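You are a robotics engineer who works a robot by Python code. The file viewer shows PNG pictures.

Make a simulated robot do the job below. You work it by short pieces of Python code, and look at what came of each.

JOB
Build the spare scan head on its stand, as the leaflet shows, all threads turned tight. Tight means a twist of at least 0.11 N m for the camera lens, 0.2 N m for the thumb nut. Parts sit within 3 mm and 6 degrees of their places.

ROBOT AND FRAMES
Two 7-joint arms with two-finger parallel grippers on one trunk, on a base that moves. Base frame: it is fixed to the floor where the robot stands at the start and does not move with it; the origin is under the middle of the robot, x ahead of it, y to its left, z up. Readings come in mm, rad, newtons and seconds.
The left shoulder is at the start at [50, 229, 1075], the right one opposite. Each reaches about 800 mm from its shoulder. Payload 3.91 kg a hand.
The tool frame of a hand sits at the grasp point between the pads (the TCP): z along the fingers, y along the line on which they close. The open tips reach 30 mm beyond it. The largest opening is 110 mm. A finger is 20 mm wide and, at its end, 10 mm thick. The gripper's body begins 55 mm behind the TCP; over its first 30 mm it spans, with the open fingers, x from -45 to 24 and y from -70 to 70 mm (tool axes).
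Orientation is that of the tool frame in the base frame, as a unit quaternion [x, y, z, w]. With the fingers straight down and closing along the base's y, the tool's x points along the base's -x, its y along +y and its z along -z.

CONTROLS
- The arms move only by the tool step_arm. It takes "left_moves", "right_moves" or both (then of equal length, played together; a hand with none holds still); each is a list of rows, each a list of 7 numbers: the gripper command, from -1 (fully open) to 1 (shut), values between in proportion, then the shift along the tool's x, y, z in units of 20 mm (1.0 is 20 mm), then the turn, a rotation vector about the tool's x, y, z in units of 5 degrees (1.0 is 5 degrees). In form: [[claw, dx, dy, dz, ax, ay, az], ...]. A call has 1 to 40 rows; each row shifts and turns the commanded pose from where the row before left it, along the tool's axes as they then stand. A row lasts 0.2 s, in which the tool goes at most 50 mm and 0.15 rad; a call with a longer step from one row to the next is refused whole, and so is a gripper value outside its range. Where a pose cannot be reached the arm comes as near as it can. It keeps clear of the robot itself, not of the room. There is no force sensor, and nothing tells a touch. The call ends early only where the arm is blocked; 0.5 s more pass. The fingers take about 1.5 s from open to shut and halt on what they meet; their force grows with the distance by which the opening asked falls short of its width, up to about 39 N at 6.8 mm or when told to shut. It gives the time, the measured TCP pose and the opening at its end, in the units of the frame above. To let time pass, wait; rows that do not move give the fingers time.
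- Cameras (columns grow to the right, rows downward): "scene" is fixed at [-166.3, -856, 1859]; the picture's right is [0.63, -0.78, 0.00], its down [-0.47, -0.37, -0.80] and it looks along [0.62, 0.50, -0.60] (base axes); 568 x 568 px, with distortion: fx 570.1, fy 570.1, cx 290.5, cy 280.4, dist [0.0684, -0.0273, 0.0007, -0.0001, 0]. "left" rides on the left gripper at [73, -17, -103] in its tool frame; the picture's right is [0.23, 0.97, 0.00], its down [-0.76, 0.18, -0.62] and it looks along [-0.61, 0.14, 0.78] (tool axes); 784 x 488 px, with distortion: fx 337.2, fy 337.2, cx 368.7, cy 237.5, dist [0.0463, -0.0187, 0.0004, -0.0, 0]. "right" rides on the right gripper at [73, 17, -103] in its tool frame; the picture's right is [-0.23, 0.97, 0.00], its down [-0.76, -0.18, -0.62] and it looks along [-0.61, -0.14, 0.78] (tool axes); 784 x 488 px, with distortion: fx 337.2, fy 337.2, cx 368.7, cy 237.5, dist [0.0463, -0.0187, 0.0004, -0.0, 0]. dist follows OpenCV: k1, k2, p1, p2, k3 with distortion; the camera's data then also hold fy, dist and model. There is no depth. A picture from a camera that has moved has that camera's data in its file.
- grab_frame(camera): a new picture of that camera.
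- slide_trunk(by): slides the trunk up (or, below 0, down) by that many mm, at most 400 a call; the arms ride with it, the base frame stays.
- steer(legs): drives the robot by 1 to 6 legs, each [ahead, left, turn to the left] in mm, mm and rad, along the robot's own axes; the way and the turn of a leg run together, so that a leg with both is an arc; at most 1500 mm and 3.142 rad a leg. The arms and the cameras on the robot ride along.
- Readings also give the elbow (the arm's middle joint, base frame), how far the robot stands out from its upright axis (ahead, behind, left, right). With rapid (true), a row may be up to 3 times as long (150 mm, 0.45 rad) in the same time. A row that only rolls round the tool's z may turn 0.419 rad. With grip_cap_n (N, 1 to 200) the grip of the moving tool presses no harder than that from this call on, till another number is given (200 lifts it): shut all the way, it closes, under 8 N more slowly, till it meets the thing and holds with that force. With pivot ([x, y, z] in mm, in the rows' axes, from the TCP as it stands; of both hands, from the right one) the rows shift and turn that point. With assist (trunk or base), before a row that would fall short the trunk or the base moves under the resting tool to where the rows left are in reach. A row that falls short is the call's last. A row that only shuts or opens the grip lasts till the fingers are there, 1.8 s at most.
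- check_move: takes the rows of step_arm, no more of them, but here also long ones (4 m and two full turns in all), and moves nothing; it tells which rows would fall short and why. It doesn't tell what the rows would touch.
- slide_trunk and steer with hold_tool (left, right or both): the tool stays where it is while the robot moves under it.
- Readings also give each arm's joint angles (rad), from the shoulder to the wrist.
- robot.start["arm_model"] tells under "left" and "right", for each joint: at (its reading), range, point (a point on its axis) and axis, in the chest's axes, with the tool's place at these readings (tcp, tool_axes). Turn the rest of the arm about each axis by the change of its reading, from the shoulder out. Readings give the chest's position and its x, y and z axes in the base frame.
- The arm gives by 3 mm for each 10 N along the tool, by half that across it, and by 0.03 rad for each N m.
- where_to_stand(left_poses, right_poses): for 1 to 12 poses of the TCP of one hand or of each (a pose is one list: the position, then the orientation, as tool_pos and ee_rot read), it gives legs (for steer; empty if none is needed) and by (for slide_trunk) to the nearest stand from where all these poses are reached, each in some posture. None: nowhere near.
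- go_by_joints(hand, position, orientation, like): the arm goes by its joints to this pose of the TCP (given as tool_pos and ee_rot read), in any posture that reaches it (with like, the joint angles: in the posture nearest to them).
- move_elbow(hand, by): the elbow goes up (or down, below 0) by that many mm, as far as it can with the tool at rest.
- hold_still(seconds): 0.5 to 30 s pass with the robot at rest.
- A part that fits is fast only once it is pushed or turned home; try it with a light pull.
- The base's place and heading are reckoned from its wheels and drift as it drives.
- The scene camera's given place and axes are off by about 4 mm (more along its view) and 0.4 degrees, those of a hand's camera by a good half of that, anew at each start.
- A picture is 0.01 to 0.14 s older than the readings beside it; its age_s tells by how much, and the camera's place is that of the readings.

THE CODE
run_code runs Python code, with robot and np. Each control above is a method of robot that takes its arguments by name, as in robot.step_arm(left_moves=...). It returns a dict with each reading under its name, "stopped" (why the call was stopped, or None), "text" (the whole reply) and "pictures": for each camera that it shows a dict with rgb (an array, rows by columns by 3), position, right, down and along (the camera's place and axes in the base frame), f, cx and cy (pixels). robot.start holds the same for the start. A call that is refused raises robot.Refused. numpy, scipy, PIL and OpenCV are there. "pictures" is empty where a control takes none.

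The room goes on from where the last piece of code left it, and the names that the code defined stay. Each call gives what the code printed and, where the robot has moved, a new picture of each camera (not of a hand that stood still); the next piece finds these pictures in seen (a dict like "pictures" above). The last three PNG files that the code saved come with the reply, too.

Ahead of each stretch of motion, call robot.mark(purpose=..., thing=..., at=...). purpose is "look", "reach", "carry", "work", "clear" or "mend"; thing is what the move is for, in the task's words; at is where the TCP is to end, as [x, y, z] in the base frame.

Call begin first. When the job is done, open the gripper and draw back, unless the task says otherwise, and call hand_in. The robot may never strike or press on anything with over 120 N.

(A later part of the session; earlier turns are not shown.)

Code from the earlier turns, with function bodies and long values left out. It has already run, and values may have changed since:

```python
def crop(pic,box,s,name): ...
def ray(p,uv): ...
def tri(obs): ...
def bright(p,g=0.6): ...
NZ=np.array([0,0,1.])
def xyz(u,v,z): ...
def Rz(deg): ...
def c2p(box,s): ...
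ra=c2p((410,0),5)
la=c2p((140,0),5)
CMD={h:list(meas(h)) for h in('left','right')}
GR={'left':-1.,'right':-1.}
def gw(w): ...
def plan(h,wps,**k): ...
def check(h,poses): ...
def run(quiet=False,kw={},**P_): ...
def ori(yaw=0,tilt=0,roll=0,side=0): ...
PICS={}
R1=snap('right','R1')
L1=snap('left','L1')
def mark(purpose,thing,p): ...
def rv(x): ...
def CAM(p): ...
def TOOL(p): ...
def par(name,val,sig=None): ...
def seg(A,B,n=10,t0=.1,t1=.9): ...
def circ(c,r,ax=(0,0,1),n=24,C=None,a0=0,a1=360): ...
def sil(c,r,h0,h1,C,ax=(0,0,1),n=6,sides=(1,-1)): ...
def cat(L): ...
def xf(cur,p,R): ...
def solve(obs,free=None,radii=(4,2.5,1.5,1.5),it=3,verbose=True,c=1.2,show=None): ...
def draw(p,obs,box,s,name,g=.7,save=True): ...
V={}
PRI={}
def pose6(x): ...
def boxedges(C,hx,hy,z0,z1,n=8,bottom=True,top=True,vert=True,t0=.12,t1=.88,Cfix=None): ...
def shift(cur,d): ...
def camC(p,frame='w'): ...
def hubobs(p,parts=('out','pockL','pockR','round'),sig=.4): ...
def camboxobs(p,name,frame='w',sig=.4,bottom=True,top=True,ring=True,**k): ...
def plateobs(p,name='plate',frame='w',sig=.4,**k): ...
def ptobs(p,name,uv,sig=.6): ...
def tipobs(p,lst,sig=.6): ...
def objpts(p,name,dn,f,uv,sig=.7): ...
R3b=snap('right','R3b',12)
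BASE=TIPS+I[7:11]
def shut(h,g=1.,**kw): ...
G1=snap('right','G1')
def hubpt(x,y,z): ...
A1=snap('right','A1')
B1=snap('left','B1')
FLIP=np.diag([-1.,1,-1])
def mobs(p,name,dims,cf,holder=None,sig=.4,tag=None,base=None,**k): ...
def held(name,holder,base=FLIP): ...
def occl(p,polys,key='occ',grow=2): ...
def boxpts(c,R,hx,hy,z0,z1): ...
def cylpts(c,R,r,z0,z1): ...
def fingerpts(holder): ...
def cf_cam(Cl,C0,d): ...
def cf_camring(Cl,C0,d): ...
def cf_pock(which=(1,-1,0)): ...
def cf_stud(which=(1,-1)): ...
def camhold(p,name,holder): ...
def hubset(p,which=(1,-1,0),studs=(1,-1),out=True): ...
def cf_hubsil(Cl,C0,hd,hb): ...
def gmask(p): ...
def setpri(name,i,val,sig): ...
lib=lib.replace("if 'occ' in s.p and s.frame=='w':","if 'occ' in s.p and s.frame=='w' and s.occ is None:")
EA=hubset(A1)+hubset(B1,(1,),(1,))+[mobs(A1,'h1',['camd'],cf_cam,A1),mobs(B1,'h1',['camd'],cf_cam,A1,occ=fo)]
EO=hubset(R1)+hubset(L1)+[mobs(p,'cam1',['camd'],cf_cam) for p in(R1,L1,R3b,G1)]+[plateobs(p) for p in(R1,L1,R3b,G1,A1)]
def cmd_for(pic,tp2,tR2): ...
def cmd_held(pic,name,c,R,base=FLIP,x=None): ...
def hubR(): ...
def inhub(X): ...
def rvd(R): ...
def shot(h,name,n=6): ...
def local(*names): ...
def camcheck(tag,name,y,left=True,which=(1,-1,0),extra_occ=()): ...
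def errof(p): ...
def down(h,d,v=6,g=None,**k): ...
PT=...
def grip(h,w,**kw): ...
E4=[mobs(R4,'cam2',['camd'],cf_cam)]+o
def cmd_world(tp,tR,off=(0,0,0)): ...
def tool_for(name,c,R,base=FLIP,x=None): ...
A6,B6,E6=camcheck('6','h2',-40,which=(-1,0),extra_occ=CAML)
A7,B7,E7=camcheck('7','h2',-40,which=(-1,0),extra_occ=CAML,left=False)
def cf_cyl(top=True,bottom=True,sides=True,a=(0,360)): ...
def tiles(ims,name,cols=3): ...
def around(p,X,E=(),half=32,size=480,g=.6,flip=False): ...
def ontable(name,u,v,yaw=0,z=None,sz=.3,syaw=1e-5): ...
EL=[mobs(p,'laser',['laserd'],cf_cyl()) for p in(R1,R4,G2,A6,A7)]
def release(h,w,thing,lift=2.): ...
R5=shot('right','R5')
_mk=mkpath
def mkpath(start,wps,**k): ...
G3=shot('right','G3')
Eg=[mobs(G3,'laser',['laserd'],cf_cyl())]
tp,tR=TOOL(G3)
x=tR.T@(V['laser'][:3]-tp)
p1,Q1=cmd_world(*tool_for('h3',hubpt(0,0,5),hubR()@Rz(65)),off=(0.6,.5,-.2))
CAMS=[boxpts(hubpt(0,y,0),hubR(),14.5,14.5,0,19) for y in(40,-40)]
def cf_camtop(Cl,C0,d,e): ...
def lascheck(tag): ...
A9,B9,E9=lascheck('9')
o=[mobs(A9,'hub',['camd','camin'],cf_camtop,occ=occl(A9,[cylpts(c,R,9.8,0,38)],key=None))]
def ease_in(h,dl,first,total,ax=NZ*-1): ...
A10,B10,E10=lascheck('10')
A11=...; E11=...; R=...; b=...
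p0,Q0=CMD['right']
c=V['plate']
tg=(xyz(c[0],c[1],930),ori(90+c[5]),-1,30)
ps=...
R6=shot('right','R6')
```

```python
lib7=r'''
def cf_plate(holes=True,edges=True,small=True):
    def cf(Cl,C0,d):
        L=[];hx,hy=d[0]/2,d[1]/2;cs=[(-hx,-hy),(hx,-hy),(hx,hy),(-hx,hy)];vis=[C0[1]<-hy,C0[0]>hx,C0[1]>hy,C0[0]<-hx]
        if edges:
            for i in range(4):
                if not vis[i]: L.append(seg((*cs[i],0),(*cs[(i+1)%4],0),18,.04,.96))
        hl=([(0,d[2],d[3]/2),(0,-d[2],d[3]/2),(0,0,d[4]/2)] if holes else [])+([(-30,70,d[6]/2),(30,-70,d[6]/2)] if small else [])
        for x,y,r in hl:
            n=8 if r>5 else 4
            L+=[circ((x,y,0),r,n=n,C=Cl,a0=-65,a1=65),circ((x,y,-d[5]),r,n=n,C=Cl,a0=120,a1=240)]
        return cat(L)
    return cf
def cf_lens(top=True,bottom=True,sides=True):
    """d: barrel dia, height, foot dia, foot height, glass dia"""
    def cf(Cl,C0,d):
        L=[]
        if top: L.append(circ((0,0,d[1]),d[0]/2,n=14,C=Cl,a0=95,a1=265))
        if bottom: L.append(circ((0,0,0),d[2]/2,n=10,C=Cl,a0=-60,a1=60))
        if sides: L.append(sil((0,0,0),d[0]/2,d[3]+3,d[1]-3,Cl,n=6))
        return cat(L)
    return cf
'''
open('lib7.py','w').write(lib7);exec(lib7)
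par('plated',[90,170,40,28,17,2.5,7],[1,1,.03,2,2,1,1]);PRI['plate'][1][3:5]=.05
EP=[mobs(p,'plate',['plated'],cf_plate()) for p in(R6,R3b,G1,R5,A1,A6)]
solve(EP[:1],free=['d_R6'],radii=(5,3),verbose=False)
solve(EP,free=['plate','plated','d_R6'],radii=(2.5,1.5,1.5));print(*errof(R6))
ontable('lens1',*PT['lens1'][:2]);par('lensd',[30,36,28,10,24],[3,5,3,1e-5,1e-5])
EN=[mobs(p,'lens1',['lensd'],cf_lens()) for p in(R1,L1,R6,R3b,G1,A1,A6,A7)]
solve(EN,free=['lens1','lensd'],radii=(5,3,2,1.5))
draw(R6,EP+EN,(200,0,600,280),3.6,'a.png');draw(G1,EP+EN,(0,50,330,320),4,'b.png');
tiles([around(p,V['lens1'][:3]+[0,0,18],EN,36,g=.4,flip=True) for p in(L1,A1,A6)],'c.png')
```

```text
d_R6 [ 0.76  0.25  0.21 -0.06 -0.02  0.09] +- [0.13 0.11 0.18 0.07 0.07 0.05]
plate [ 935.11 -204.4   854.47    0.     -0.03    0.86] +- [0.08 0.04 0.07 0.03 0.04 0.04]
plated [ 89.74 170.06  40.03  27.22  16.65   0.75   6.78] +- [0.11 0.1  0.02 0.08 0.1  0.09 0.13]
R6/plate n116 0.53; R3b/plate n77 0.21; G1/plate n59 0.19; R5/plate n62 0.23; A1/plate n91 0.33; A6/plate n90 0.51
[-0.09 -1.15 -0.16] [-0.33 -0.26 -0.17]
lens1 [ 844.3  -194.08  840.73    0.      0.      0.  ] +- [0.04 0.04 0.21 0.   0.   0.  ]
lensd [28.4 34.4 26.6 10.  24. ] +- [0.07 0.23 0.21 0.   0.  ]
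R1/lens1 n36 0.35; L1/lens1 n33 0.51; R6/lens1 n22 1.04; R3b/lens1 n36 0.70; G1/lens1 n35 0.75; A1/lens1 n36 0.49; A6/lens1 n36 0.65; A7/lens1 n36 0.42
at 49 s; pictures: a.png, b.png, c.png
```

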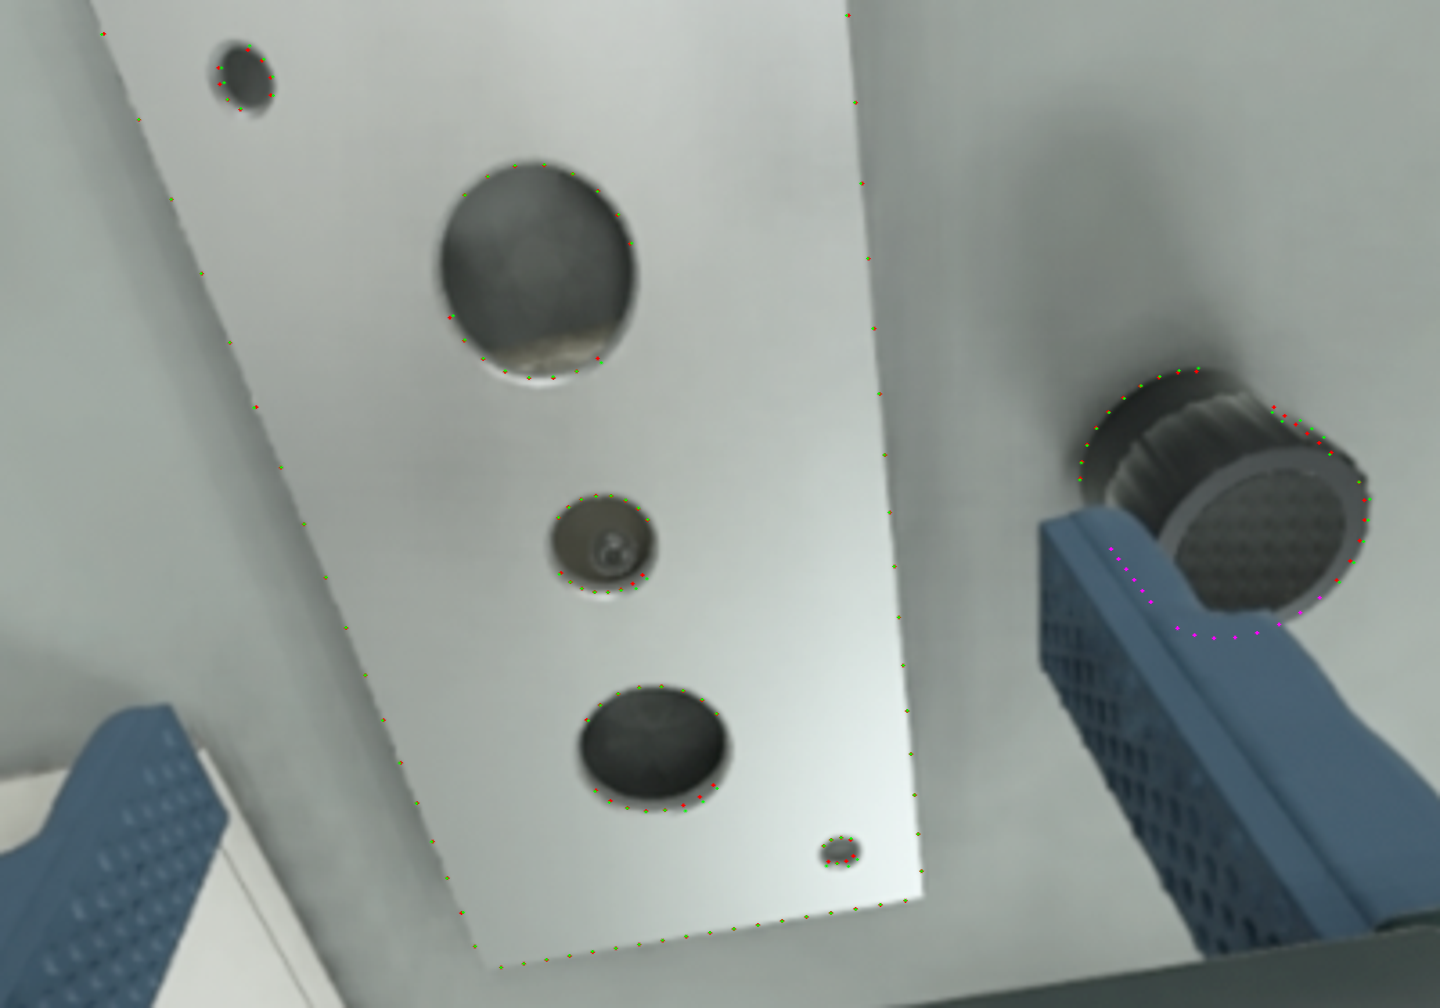

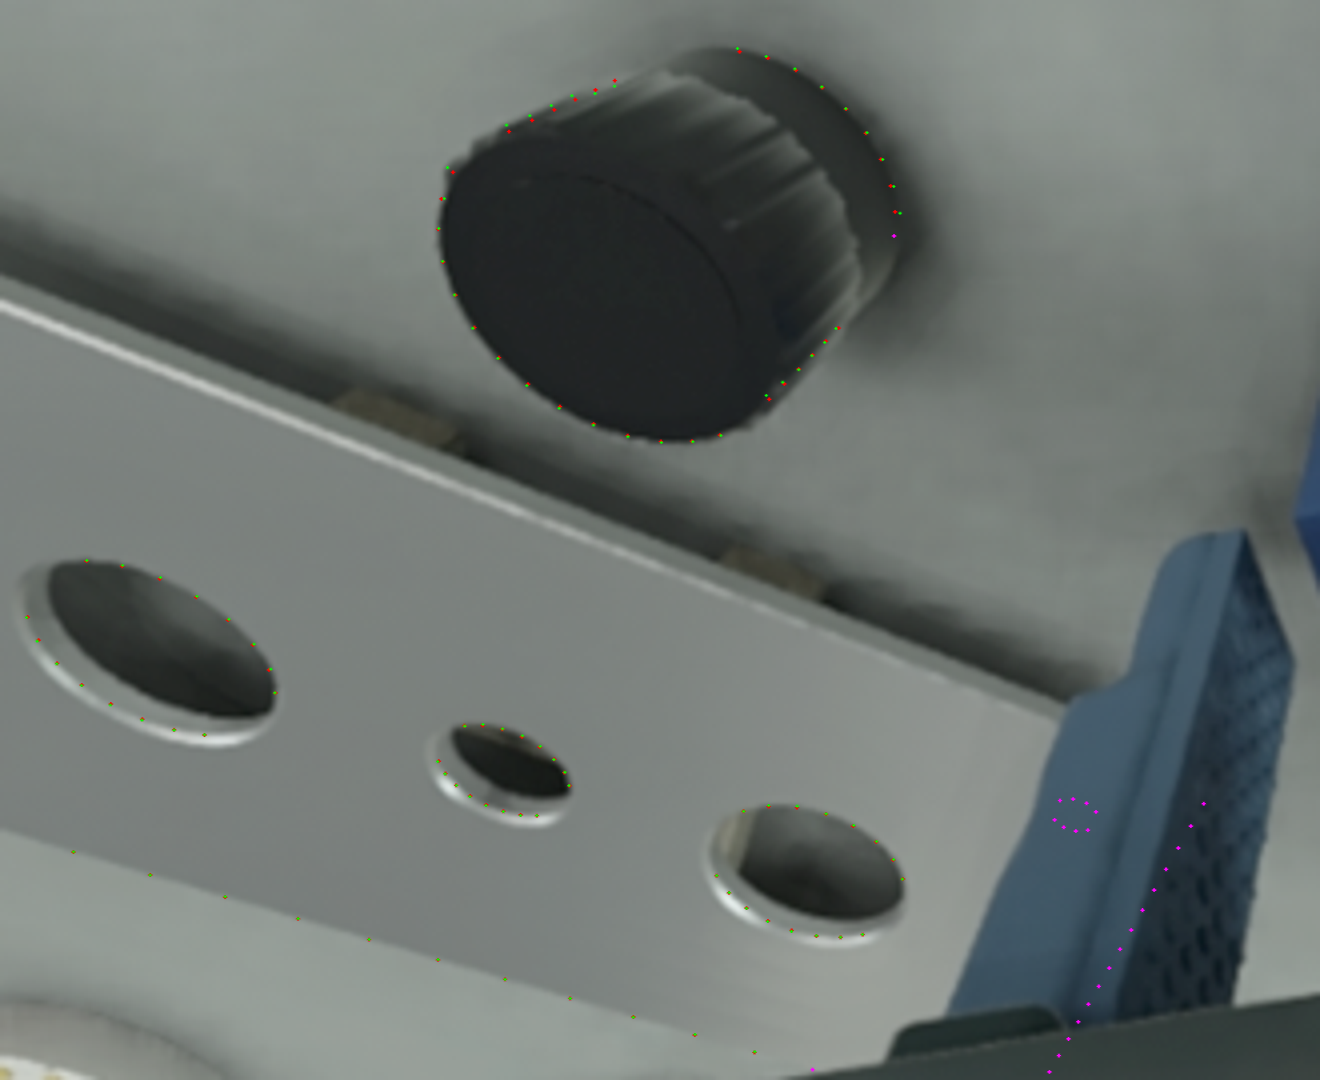

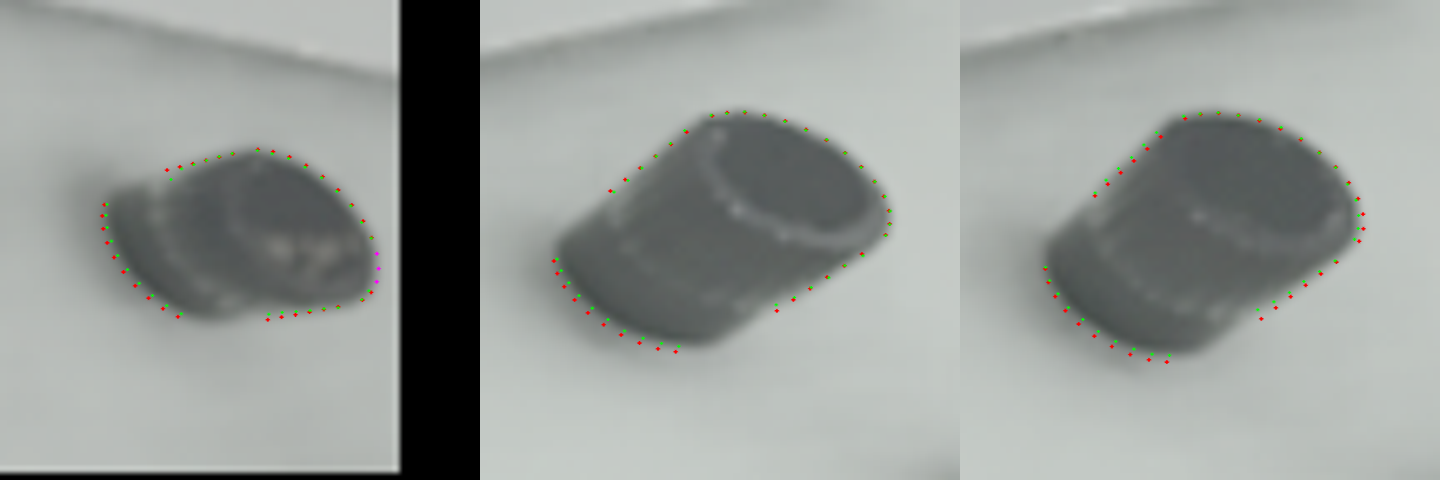

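```python
V['plated'][5]=4;setpri('plated',5,4,1)
solve(EP,free=['plate','plated','d_R6'],radii=(2,1.5,1.5));print(*errof(R6))
c=V['plate'];Qp=ori(90+c[5]+.1)
tg=(xyz(c[0],c[1]+.7,877),Qp,gw(102))
run(right=plan('right',[tg],v=16))
G4=shot('right','G4');Eg=[mobs(G4,'plate',['plated'],cf_plate())]
solve(Eg,free=['d_G4'],radii=(4,2,1.5))
tp,tR=TOOL(G4);x=tR.T@(V['plate'][:3]-tp);BPL=FLIP@Rz(-90);xr=rvd(tR.T@rv(V['plate'][3:])@BPL.T);print('in tool',x,xr,*errof(G4))
draw(G4,Eg,(150,0,630,320),3,'a.png');
```

```text
d_R6 [ 0.72  0.06  0.24 -0.   -0.03  0.03] +- [0.13 0.11 0.17 0.07 0.07 0.05]
plate [ 935.13 -204.44  854.53    0.03   -0.      0.86] +- [0.08 0.04 0.07 0.03 0.04 0.05]
plated [ 89.69 169.97  40.01  27.39  16.77   4.43   7.25] +- [0.11 0.1  0.03 0.09 0.1  0.09 0.13]
R6/plate n114 0.39; R3b/plate n77 0.34; G1/plate n59 0.21; R5/plate n62 0.29; A1/plate n92 0.51; A6/plate n91 0.68
[-0.12 -1.35 -0.13] [-0.27 -0.27 -0.22]
right t 50.1 uvz [ 935.14 -203.    875.5 ] err [ 0.01  0.74 -1.5 ] rot err deg [0.2  0.3  0.31] w 101.8 q [1.712, 0.66, -1.871, 1.082, 1.766, -1.435, -1.192] elbow [ 649.06 -299.9  1102.1 ] chest z 1072.1
d_G4 [ 0.5  -1.25  0.41 -0.08 -0.    0.05] +- [0.05 0.05 0.08 0.06 0.07 0.04]
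G4/plate n83 0.32
in tool [ 0.18  0.65 21.98] [-0.2  -0.32 -0.16] [ 0.56 -0.4  -0.49] [-0.3  -0.21 -0.26]
at 50 s; pictures: scene, right, a.png
```

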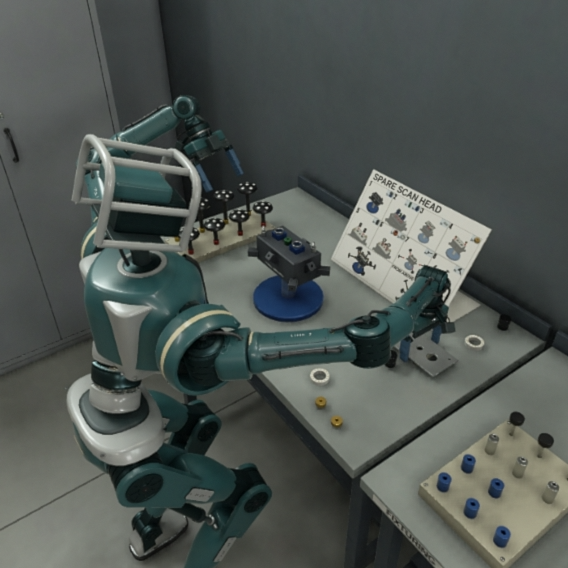

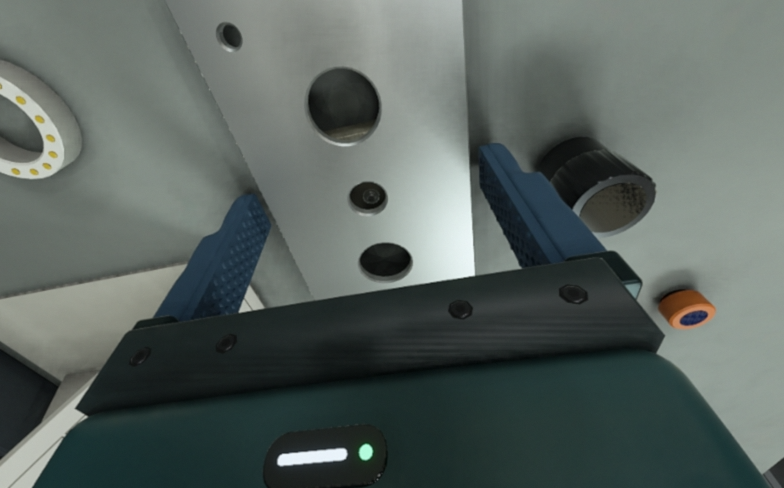

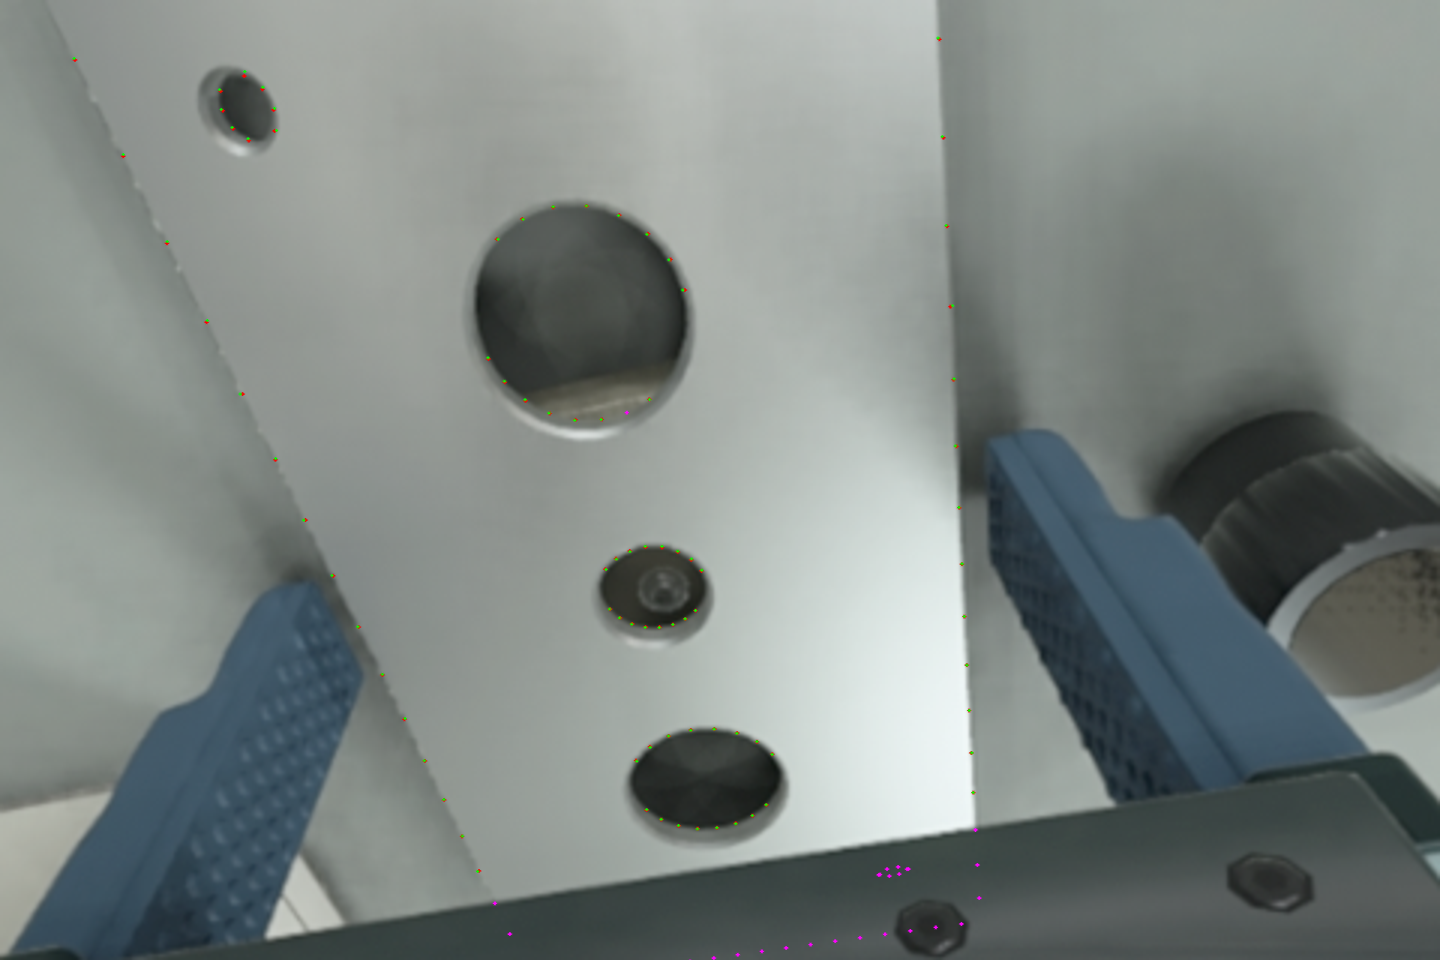

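```python
shut('right')
par('h4',[x[0],0,x[2],xr[0],xr[1],0],[.4,.3,.5,.5,1.5,.3])
p1,Q1=cmd_world(*tool_for('h4',hubpt(0,0,39.5),hubR(),base=BPL),off=(0.4,.35,-.3))
p0,Q0=CMD['right']
ps=plan('right',[(p0+[0,0,70],Q0,1,25),(xyz(890,-130,1125),Q0,1),(p1+[0,0,45],Q1,1),(p1,Q1,1,16)],blend=55,v=38);ps+=[ps[-1]]*2
print(check('right',ps));mark('carry','cover plate',p1-[0,0,20])
run(right=ps)
def cf_platenear(Cl,C0,d):
    L=[];hx,hy=d[0]/2,d[1]/2;cs=[(-hx,-hy),(hx,-hy),(hx,hy),(-hx,hy)];vis=[C0[1]<-hy,C0[0]>hx,C0[1]>hy,C0[0]<-hx]
    for i in range(4):
        if vis[i]: L.append(seg((*cs[i],-d[5]),(*cs[(i+1)%4],-d[5]),14,.04,.96))
    return cat(L)
A12=shot('right','A12');B12=shot('left','B12');V['d_B12']=V['d_B6']+np.r_[B6['tp']-B12['tp'],0,0,0]
o=[mobs(A12,'h4',['plated'],cf_plate(),A12,base=BPL)];solve(o,free=['h4'],radii=(3,2,1.5))
c,R=held('h4',A12,BPL);print(inhub(c),rvd(hubR().T@R))
draw(A12,o,(100,0,660,320),2.6,'a.png');draw(B12,o,(260,100,440,240),7,'b.png');
```

```text
width 89.7 t 51.2
every row is in reach
right t 55.7 uvz [ 789.63  164.2  1088.5 ] err [ 0.65  0.22 -0.83] rot err deg [0.02 0.   0.21] w 89.7 q [2.114, 0.007, -1.662, 1.192, 2.101, -1.695, -0.389] elbow [ 661.94 -105.06 1232.4 ] chest z 1073.2
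h4 [ 0.52 -0.03 21.39  0.72 -0.64 -0.05] +- [0.06 0.05 0.1  0.22 0.1  0.05]
A12/h4 n78 0.50
[ 0.07 -0.68 39.89] [ 0.36 -0.99 -0.21]
at 56 s; pictures: scene, right, a.png, b.png
```

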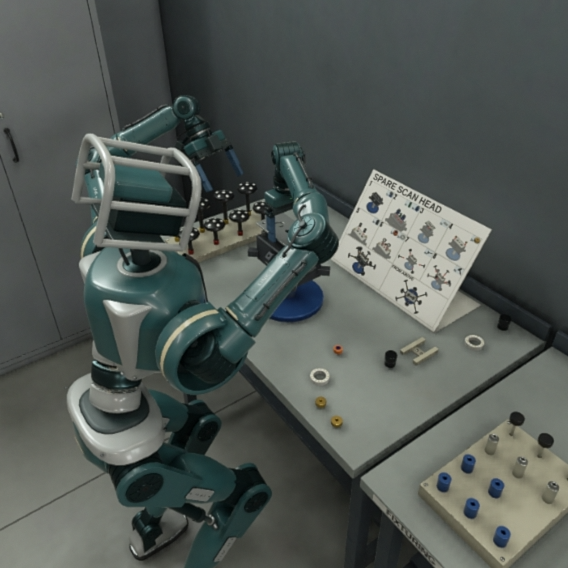

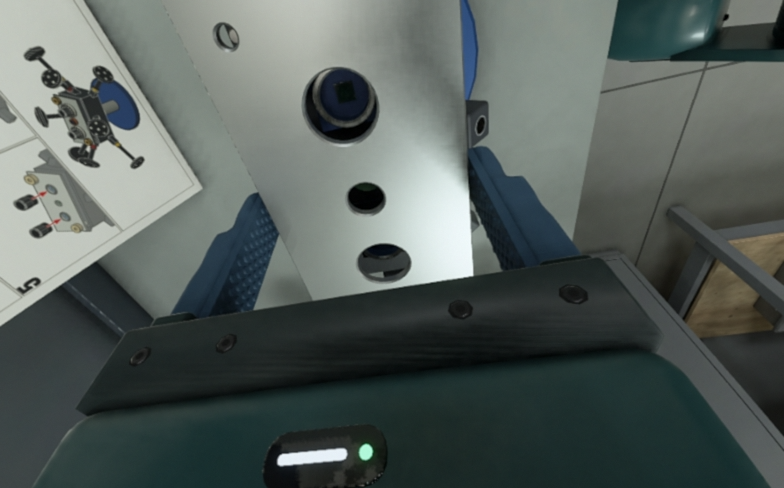

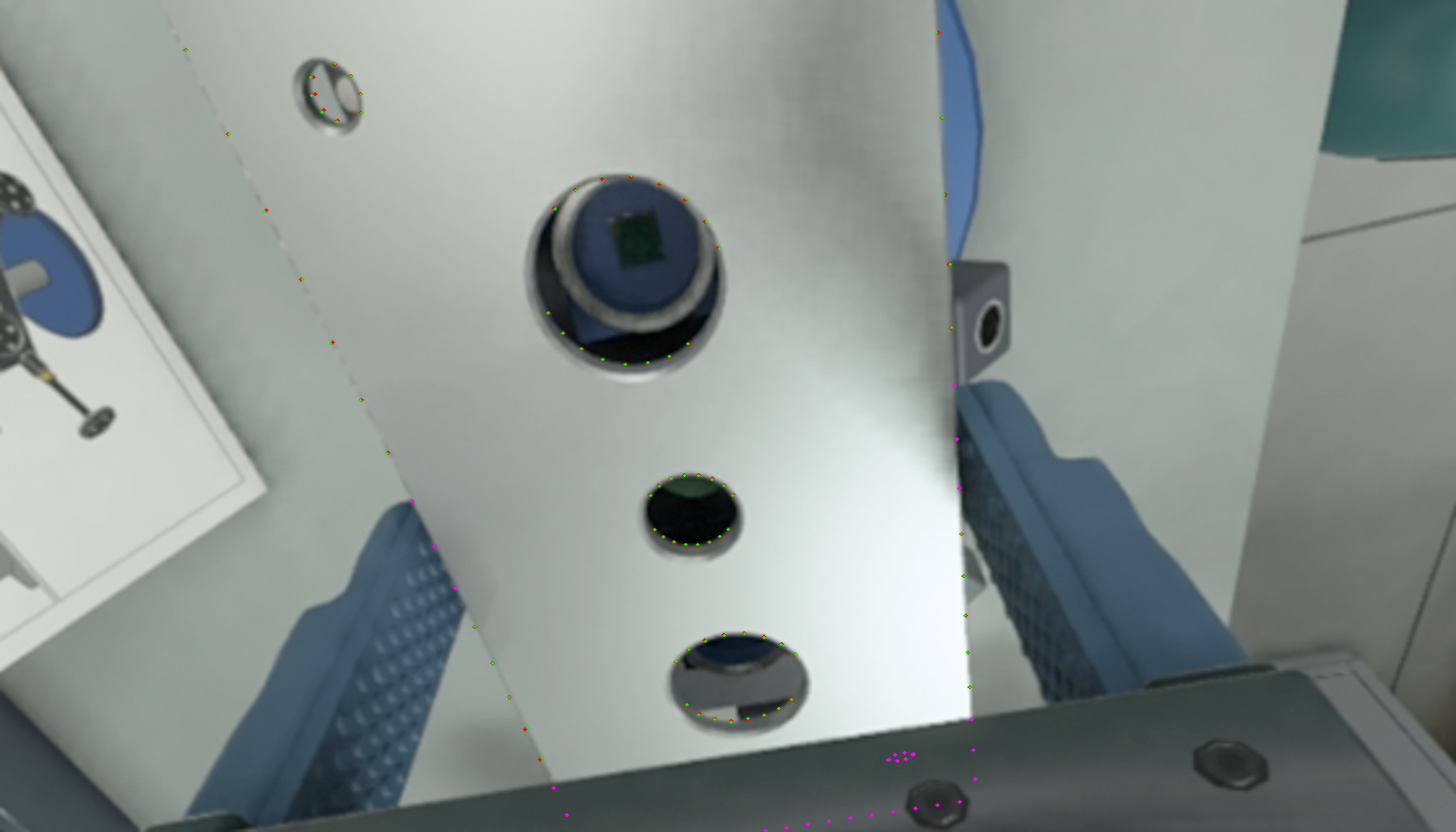

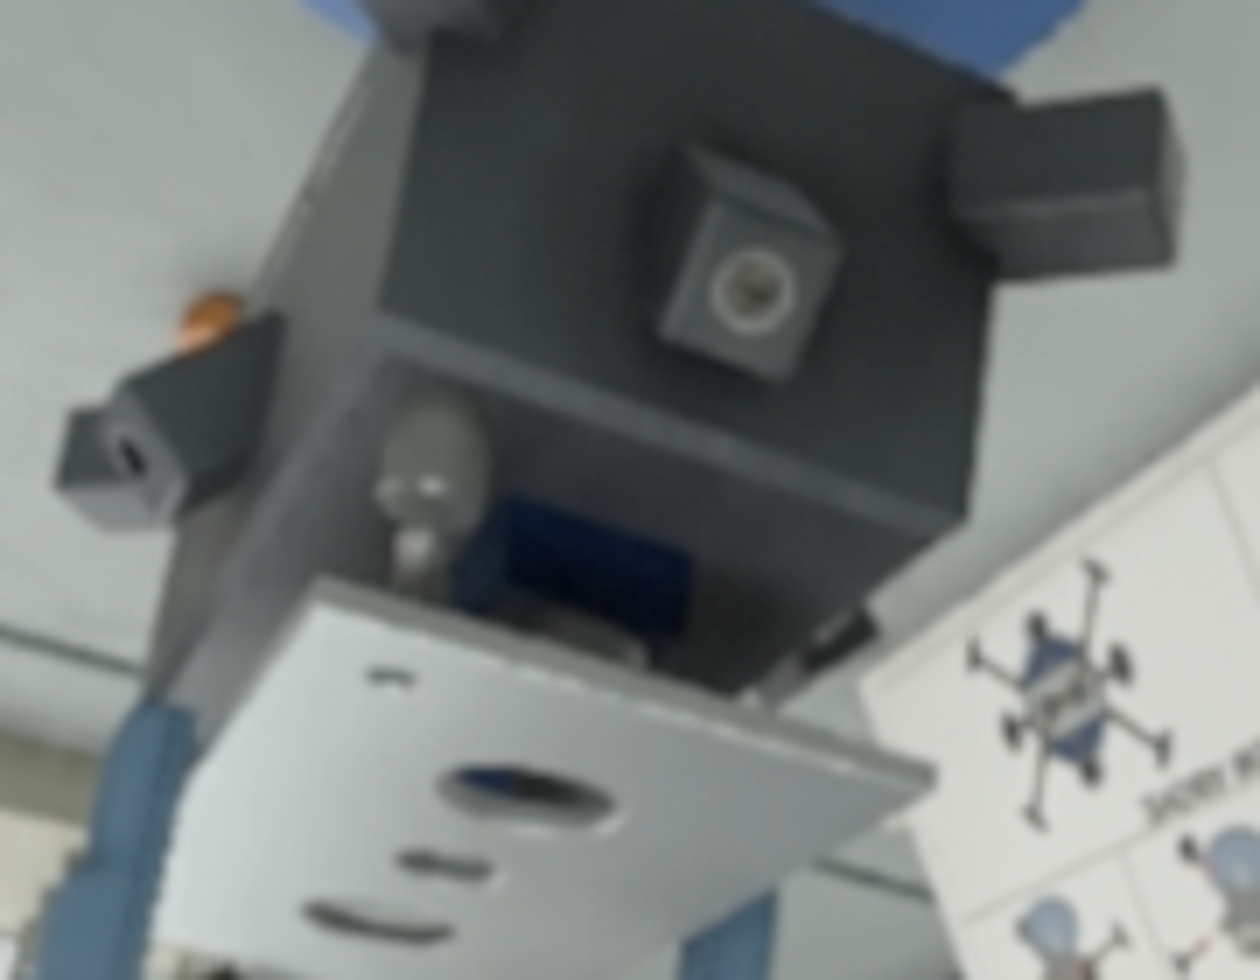

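```python
lib8=r'''
SK={'N':('F',180),'L':('F',90),'F':('F',0),'R':('F',-90),'NL':('C',-1,1),'NR':('C',-1,-1),'FL':('C',1,1),'FR':('C',1,-1)}
def sockpose(k,sF,sC):
    """centre of the mouth, and axes (x level, y 'up', z outward) in the hub's frame"""
    s=SK[k]
    if s[0]=='F':
        az=np.radians(s[1]);el=np.radians(sF[3]);c=np.array([np.cos(az)*sF[0],np.sin(az)*sF[1],sF[2]])
    else:
        a=np.radians(sC[3]);az=np.arctan2(s[2]*np.sin(a),s[1]*np.cos(a));el=np.radians(sC[4]);c=np.array([s[1]*sC[0],s[2]*sC[1],sC[2]])
    z=np.array([np.cos(az)*np.cos(el),np.sin(az)*np.cos(el),np.sin(el)]);x=np.array([-np.sin(az),np.cos(az),0]);return c,np.array([x,np.cross(z,x),z]).T
def hub_hides(X,C):
    """is the hub-frame point X hidden from C by the hub's box?"""
    d=C-X;lo=np.array([-44,-84,-69.]);hi=np.array([44,84,-1.])
    with np.errstate(divide='ignore',invalid='ignore'):
        t0=(lo-X)/d;t1=(hi-X)/d
    a=np.minimum(t0,t1).max(1);b=np.maximum(t0,t1).min(1);return (b>np.maximum(a,0))
def cf_sock(keys,ring=True,prism=True,length=11):
    keep={}
    def cf(Cl,C0,sF,sC,sd):
        L=[]
        for k in keys:
            c,R=sockpose(k,sF,sC)
            if k not in keep: keep[k]=(R.T@(C0-c),None)
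            Cs=keep[k][0];h=sd[0]/2;r=sd[3];M=[];front=Cs[2]/np.linalg.norm(Cs);Cn=R.T@(Cl-c)
            if ring and front>.3: M+=[circ((0,0,0),sd[1],n=12)]
            if ring and front>.3: M+=[circ((0,0,0),sd[2],n=12)]
            if prism:
                cs=[(-1,-1),(1,-1),(1,1),(-1,1)];vis=[Cs[1]<-h,Cs[0]>h,Cs[1]>h,Cs[0]<-h]
                for i in range(4):
                    a,b=np.array(cs[i]),np.array(cs[(i+1)%4])
                    if vis[i]!=vis[i-1]:
                        e=a*(h-r);d=e-Cn[:2];n=np.array([-d[1],d[0]]);n=n/np.linalg.norm(n);n=n*np.sign(n@a);e=e+r*n
                        M.append(seg((*e,-2),(*e,-length),5,0,1))
                    if vis[i]!=(front>0):
                        m=(a+b)/2;e=np.array([h-r,-r]);d=e-np.array([Cn[:2]@m,Cn[2]]);n=np.array([-d[1],d[0]]);n=n/np.linalg.norm(n);n=n*np.sign(n.sum());e=e+r*n
                        t=(b-a)/2*h;M.append(seg((*(m*e[0]-t),e[1]),(*(m*e[0]+t),e[1]),6,.15,.85))
            if not M: continue
            cur=xf(cat(M),c,R)
            if keep[k][1] is None: keep[k]=(Cs,~hub_hides(cur[0],C0))
            ok=keep[k][1];L.append((cur[0][ok],cur[1][ok]))
        return cat(L)
    return cf
def sockobs(p,keys,**k): return mobs(p,'hub',['sF','sC','sd'],cf_sock(keys,**k),tag='sock',sig=.4)
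'''
open('lib8.py','w').write(lib8);exec(lib8)
o_,d_=ray(CAM(B1),c2p((260,60),6)(302,90));o_=inhub(o_);d_=hubR().T@d_;n_=np.array([1,1,0.]);t_=((np.array([-45,85,0])-o_)@n_)/(d_@n_);print(o_+t_*d_)
X,e=tri([(CAM(A1),c2p((100,0),3)(457,120)),(CAM(L1),la(589,132)),(CAM(R1),ra(628,352)),(CAM(A9),c2p((200,0),4)(1074,306))]);print(inhub(X),e)
X,e=tri([(CAM(A1),c2p((100,0),3)(1126,362)),(CAM(L1),la(1032,557)),(CAM(B1),c2p((260,60),6)(645,490))]);print(inhub(X),e)
q=o_+t_*d_
par('sF',[62.5,102.5,-13,35],[3,3,3,15]);par('sC',[-q[0],q[1],q[2],45,-10],[5,5,5,5,15]);par('sd',[20,4,5.2,1],[3,1,1,.5])
ES=[sockobs(A1,['N','L','NR','NL']),sockobs(B1,['L','NL','FL','N'])]
draw(A1,ES,(90,0,510,200),3.5,'a.png');draw(B1,ES,(260,60,440,200),7,'b.png');
```

```text
[-62.06 102.06 -57.76]
[-62.78   0.1  -13.11] [array([-0.4, -0.8]), array([0., 0.]), array([0. , 0.1]), array([-0.4,  0.3])]
[  0.34 102.89 -13.54] [array([-0.9, -0. ]), array([0.4, 0.2]), array([-0.1,  0.1])]
at 56 s; pictures: a.png, b.png
```

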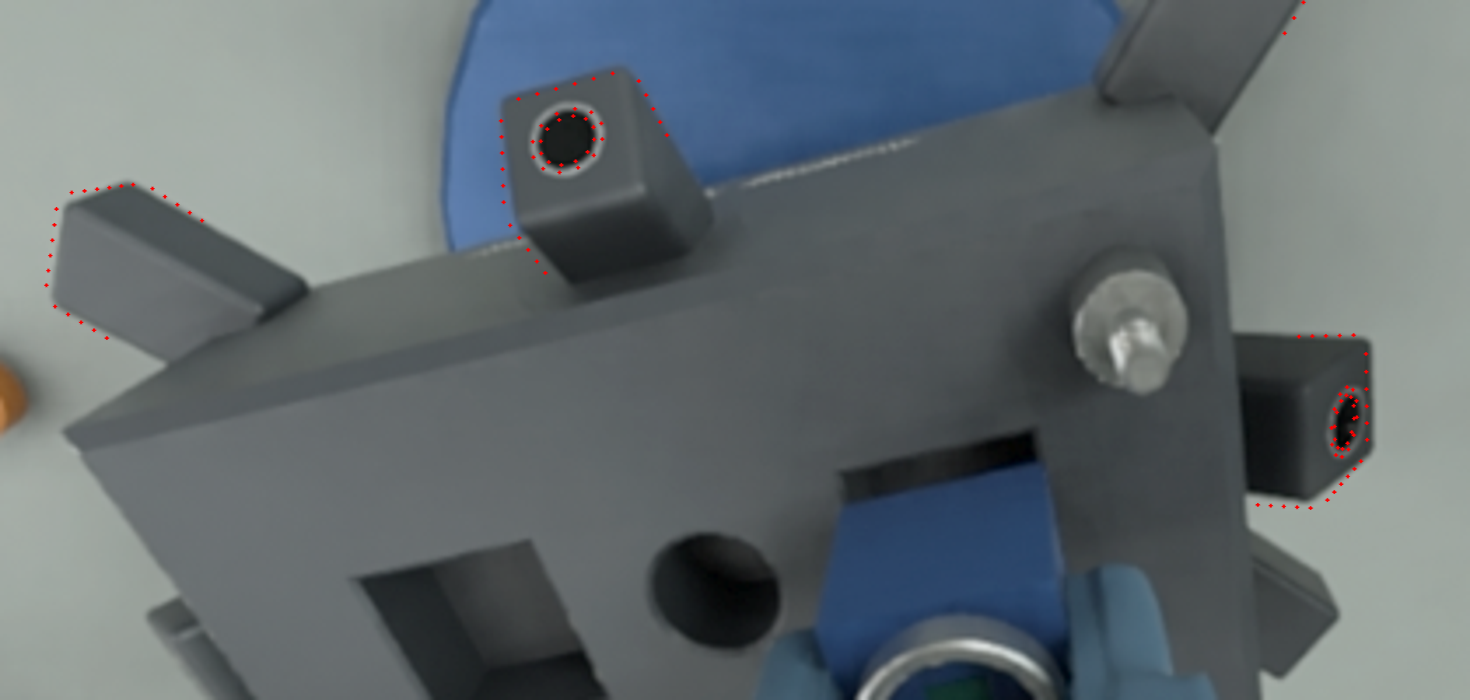

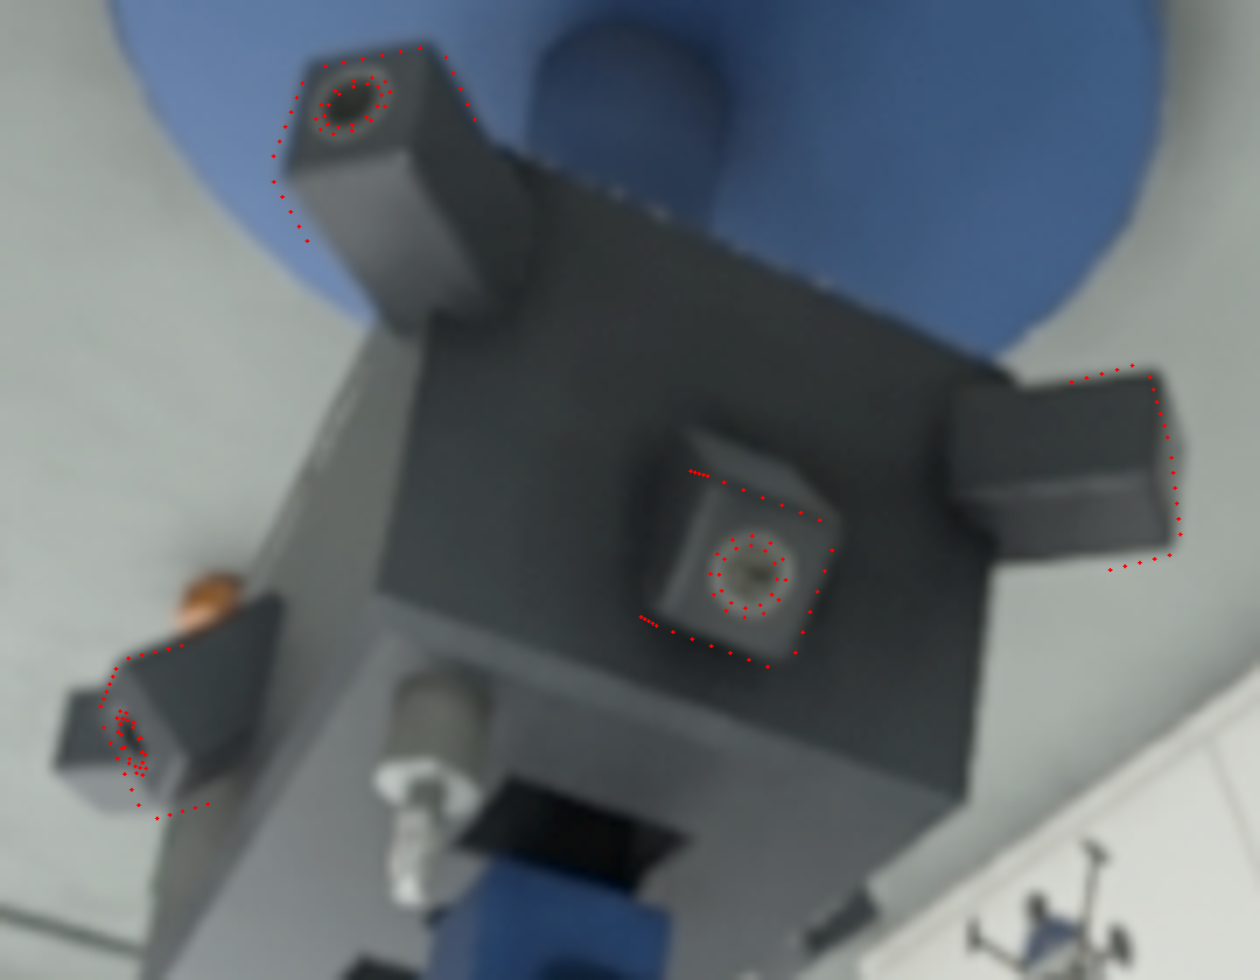

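```python
lib=lib.replace("        if s.pol: g=g*(gv.sum(2)*s.pol>0)\n","""        if s.pol=='ridge':
            lum=pr.mean(2);lp=np.pad(lum,((0,0),(4,4)),mode='edge');g=np.clip(2*lp[:,6:-6]-lp[:,:-12]-lp[:,12:],0,None)
        elif s.pol: g=g*(gv.sum(2)*s.pol>0)
""");open('lib.py','w').write(lib);exec(lib[lib.index('class Obs'):])
lib8=lib8.replace("            if ring and front>.3: M+=[circ((0,0,0),sd[2],n=12)]\n","").replace("M+=[circ((0,0,0),sd[1],n=12)]","M+=[circ((0,0,0),sd[1],n=16)]").replace("        return cat(L)\n    return cf","        return cat(L) if L else (np.zeros((0,3)),np.zeros((0,3)))\n    return cf").replace("""def sockobs(p,keys,**k): return mobs(p,'hub',['sF','sC','sd'],cf_sock(keys,**k),tag='sock',sig=.4)""","""def sockobs(p,keys,length=11,**k):
    L=[mobs(p,'hub',['sF','sC','sd'],cf_sock(keys,ring=False,length=length),tag='sock',sig=.45,**k),mobs(p,'hub',['sF','sC','sd'],cf_sock(keys,prism=False),tag='sring',sig=.4,pol='ridge',minc=6,**k)]
    return [o for o in L if len(o.pix([V[n] for n in o.all]))]""")
open('lib8.py','w').write(lib8);exec(lib8)
par('sF',[62.8,102.8,-13.2,40],[3,3,3,15]);par('sC',[62,102,-57.7,45,-5],[5,5,5,5,15]);par('sd',[18.5,4.8,5.2,1],[3,1,1e-5,.5])
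views={'A1':['N','L','NR','NL','FL','R'],'B1':['L','NL','FL'],'A4':['N','L','NR','FL'],'A6':['NR','R','L'],'A7':['NR','R'],'A9':['N','NL','FR'],'A11':['N','NL','FR'],'R1':['N','NL','NR','R','FR'],'L1':['N','NL','NR','L','FL','R'],'B6':['L','NL','FL']}
ES=sum([sockobs(PICS[n],k,length=13) for n,k in views.items()],[])
solve(ES,free=['sF','sC','sd'],radii=(4,3,2,1.5),show=['sF','sC','sd'])
def hubonly(E): return [o for o in E if 'hub' in o.all]
EH=EA+EO+E6+E9+hubonly(E4+E7+E11)+ES+E4[:0]+EL+EP
import time;t0=time.time()
GL=BASE+EH
solve(GL,radii=(1.5,1.5),it=2,show=['he_right','he_left','hub','hubd','hubb','stud','sF','sC','sd','plated','tip','h1','h2','h3','laser','laserd']);print(time.time()-t0)
draw(A1,ES,(90,0,510,200),3.5,'a.png');draw(B1,ES,(260,60,440,200),7,'b.png');draw(A11,ES,(120,0,560,260),3.3,'c.png');
```

```text
sF [ 62.83 102.77 -13.02  43.94] +- [0.03 0.03 0.04 0.24]
sC [ 62.5  102.68 -56.82  45.11  -0.24] +- [0.04 0.04 0.07 0.26 0.33]
sd [19.95  4.7   5.2   2.68] +- [0.07 0.02 0.   0.13]
A1/sock n102 0.32; A1/sring n32 0.34; B1/sock n66 0.60; B1/sring n32 0.43; A4/sock n85 0.21; A4/sring n32 0.34; A6/sock n61 0.39; A7/sock n43 0.23; A9/sock n62 0.33; A9/sring n16 0.44; A11/sock n63 0.39; A11/sring n16 0.31; R1/sock n109 0.33; R1/sring n32 0.20; L1/sock n113 0.40; L1/sring n32 0.28; B6/sock n66 0.41; B6/sring n32 0.17
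he_right [ 5.52  2.26 -3.74  0.02 -0.08 -0.18] +- [0.18 0.15 0.25 0.03 0.04 0.04]
he_left [ 0.85  1.4   0.16 -0.13  0.08 -0.26] +- [0.26 0.22 0.37 0.06 0.06 0.06]
hub [ 789.4   163.98 1027.37    0.01    0.03    0.72] +- [0.18 0.16 0.26 0.03 0.03 0.04]
hubd [ 90.   170.4   29.61  39.98  20.44] +- [0.2  0.15 0.05 0.03 0.05]
hubb [70.    3.07] +- [10.   0.2]
stud [29.95 69.99 13.79 14.69  5.78 30.05] +- [0.02 0.03 0.05 0.11 0.06 0.11]
sF [ 62.81 102.8  -12.94  44.43] +- [0.04 0.06 0.07 0.23]
sC [ 62.6  102.67 -56.74  44.98  -0.23] +- [0.06 0.07 0.1  0.25 0.32]
sd [20.03  4.7   5.2   2.84] +- [0.07 0.02 0.   0.13]
plated [ 89.5  169.63  39.99  27.29  16.7    4.39   7.3 ] +- [0.1  0.14 0.02 0.08 0.09 0.08 0.12]
tip [ 9.62  0.77 29.95] +- [0.09 0.14 0.3 ]
h1 [ 1.65 -0.12 53.03 -0.24  0.18 -0.17] +- [0.18 0.11 0.3  0.21 0.27 0.22]
h2 [ 0.89 -0.08 52.55 -0.35  0.09 -0.18] +- [0.17 0.12 0.29 0.22 0.29 0.23]
h3 [ 0.2   0.09 55.32 -0.17  0.06  0.  ] +- [0.2  0.13 0.34 0.22 0.21 0.  ]
laser [ 790.94 -224.13  838.68    0.      0.      0.  ] +- [0.28 0.25 0.25 0.   0.   0.  ]
laserd [19.41 37.49] +- [0.07 0.14]

8.673799753189087
at 56 s; pictures: a.png, b.png, c.png
```

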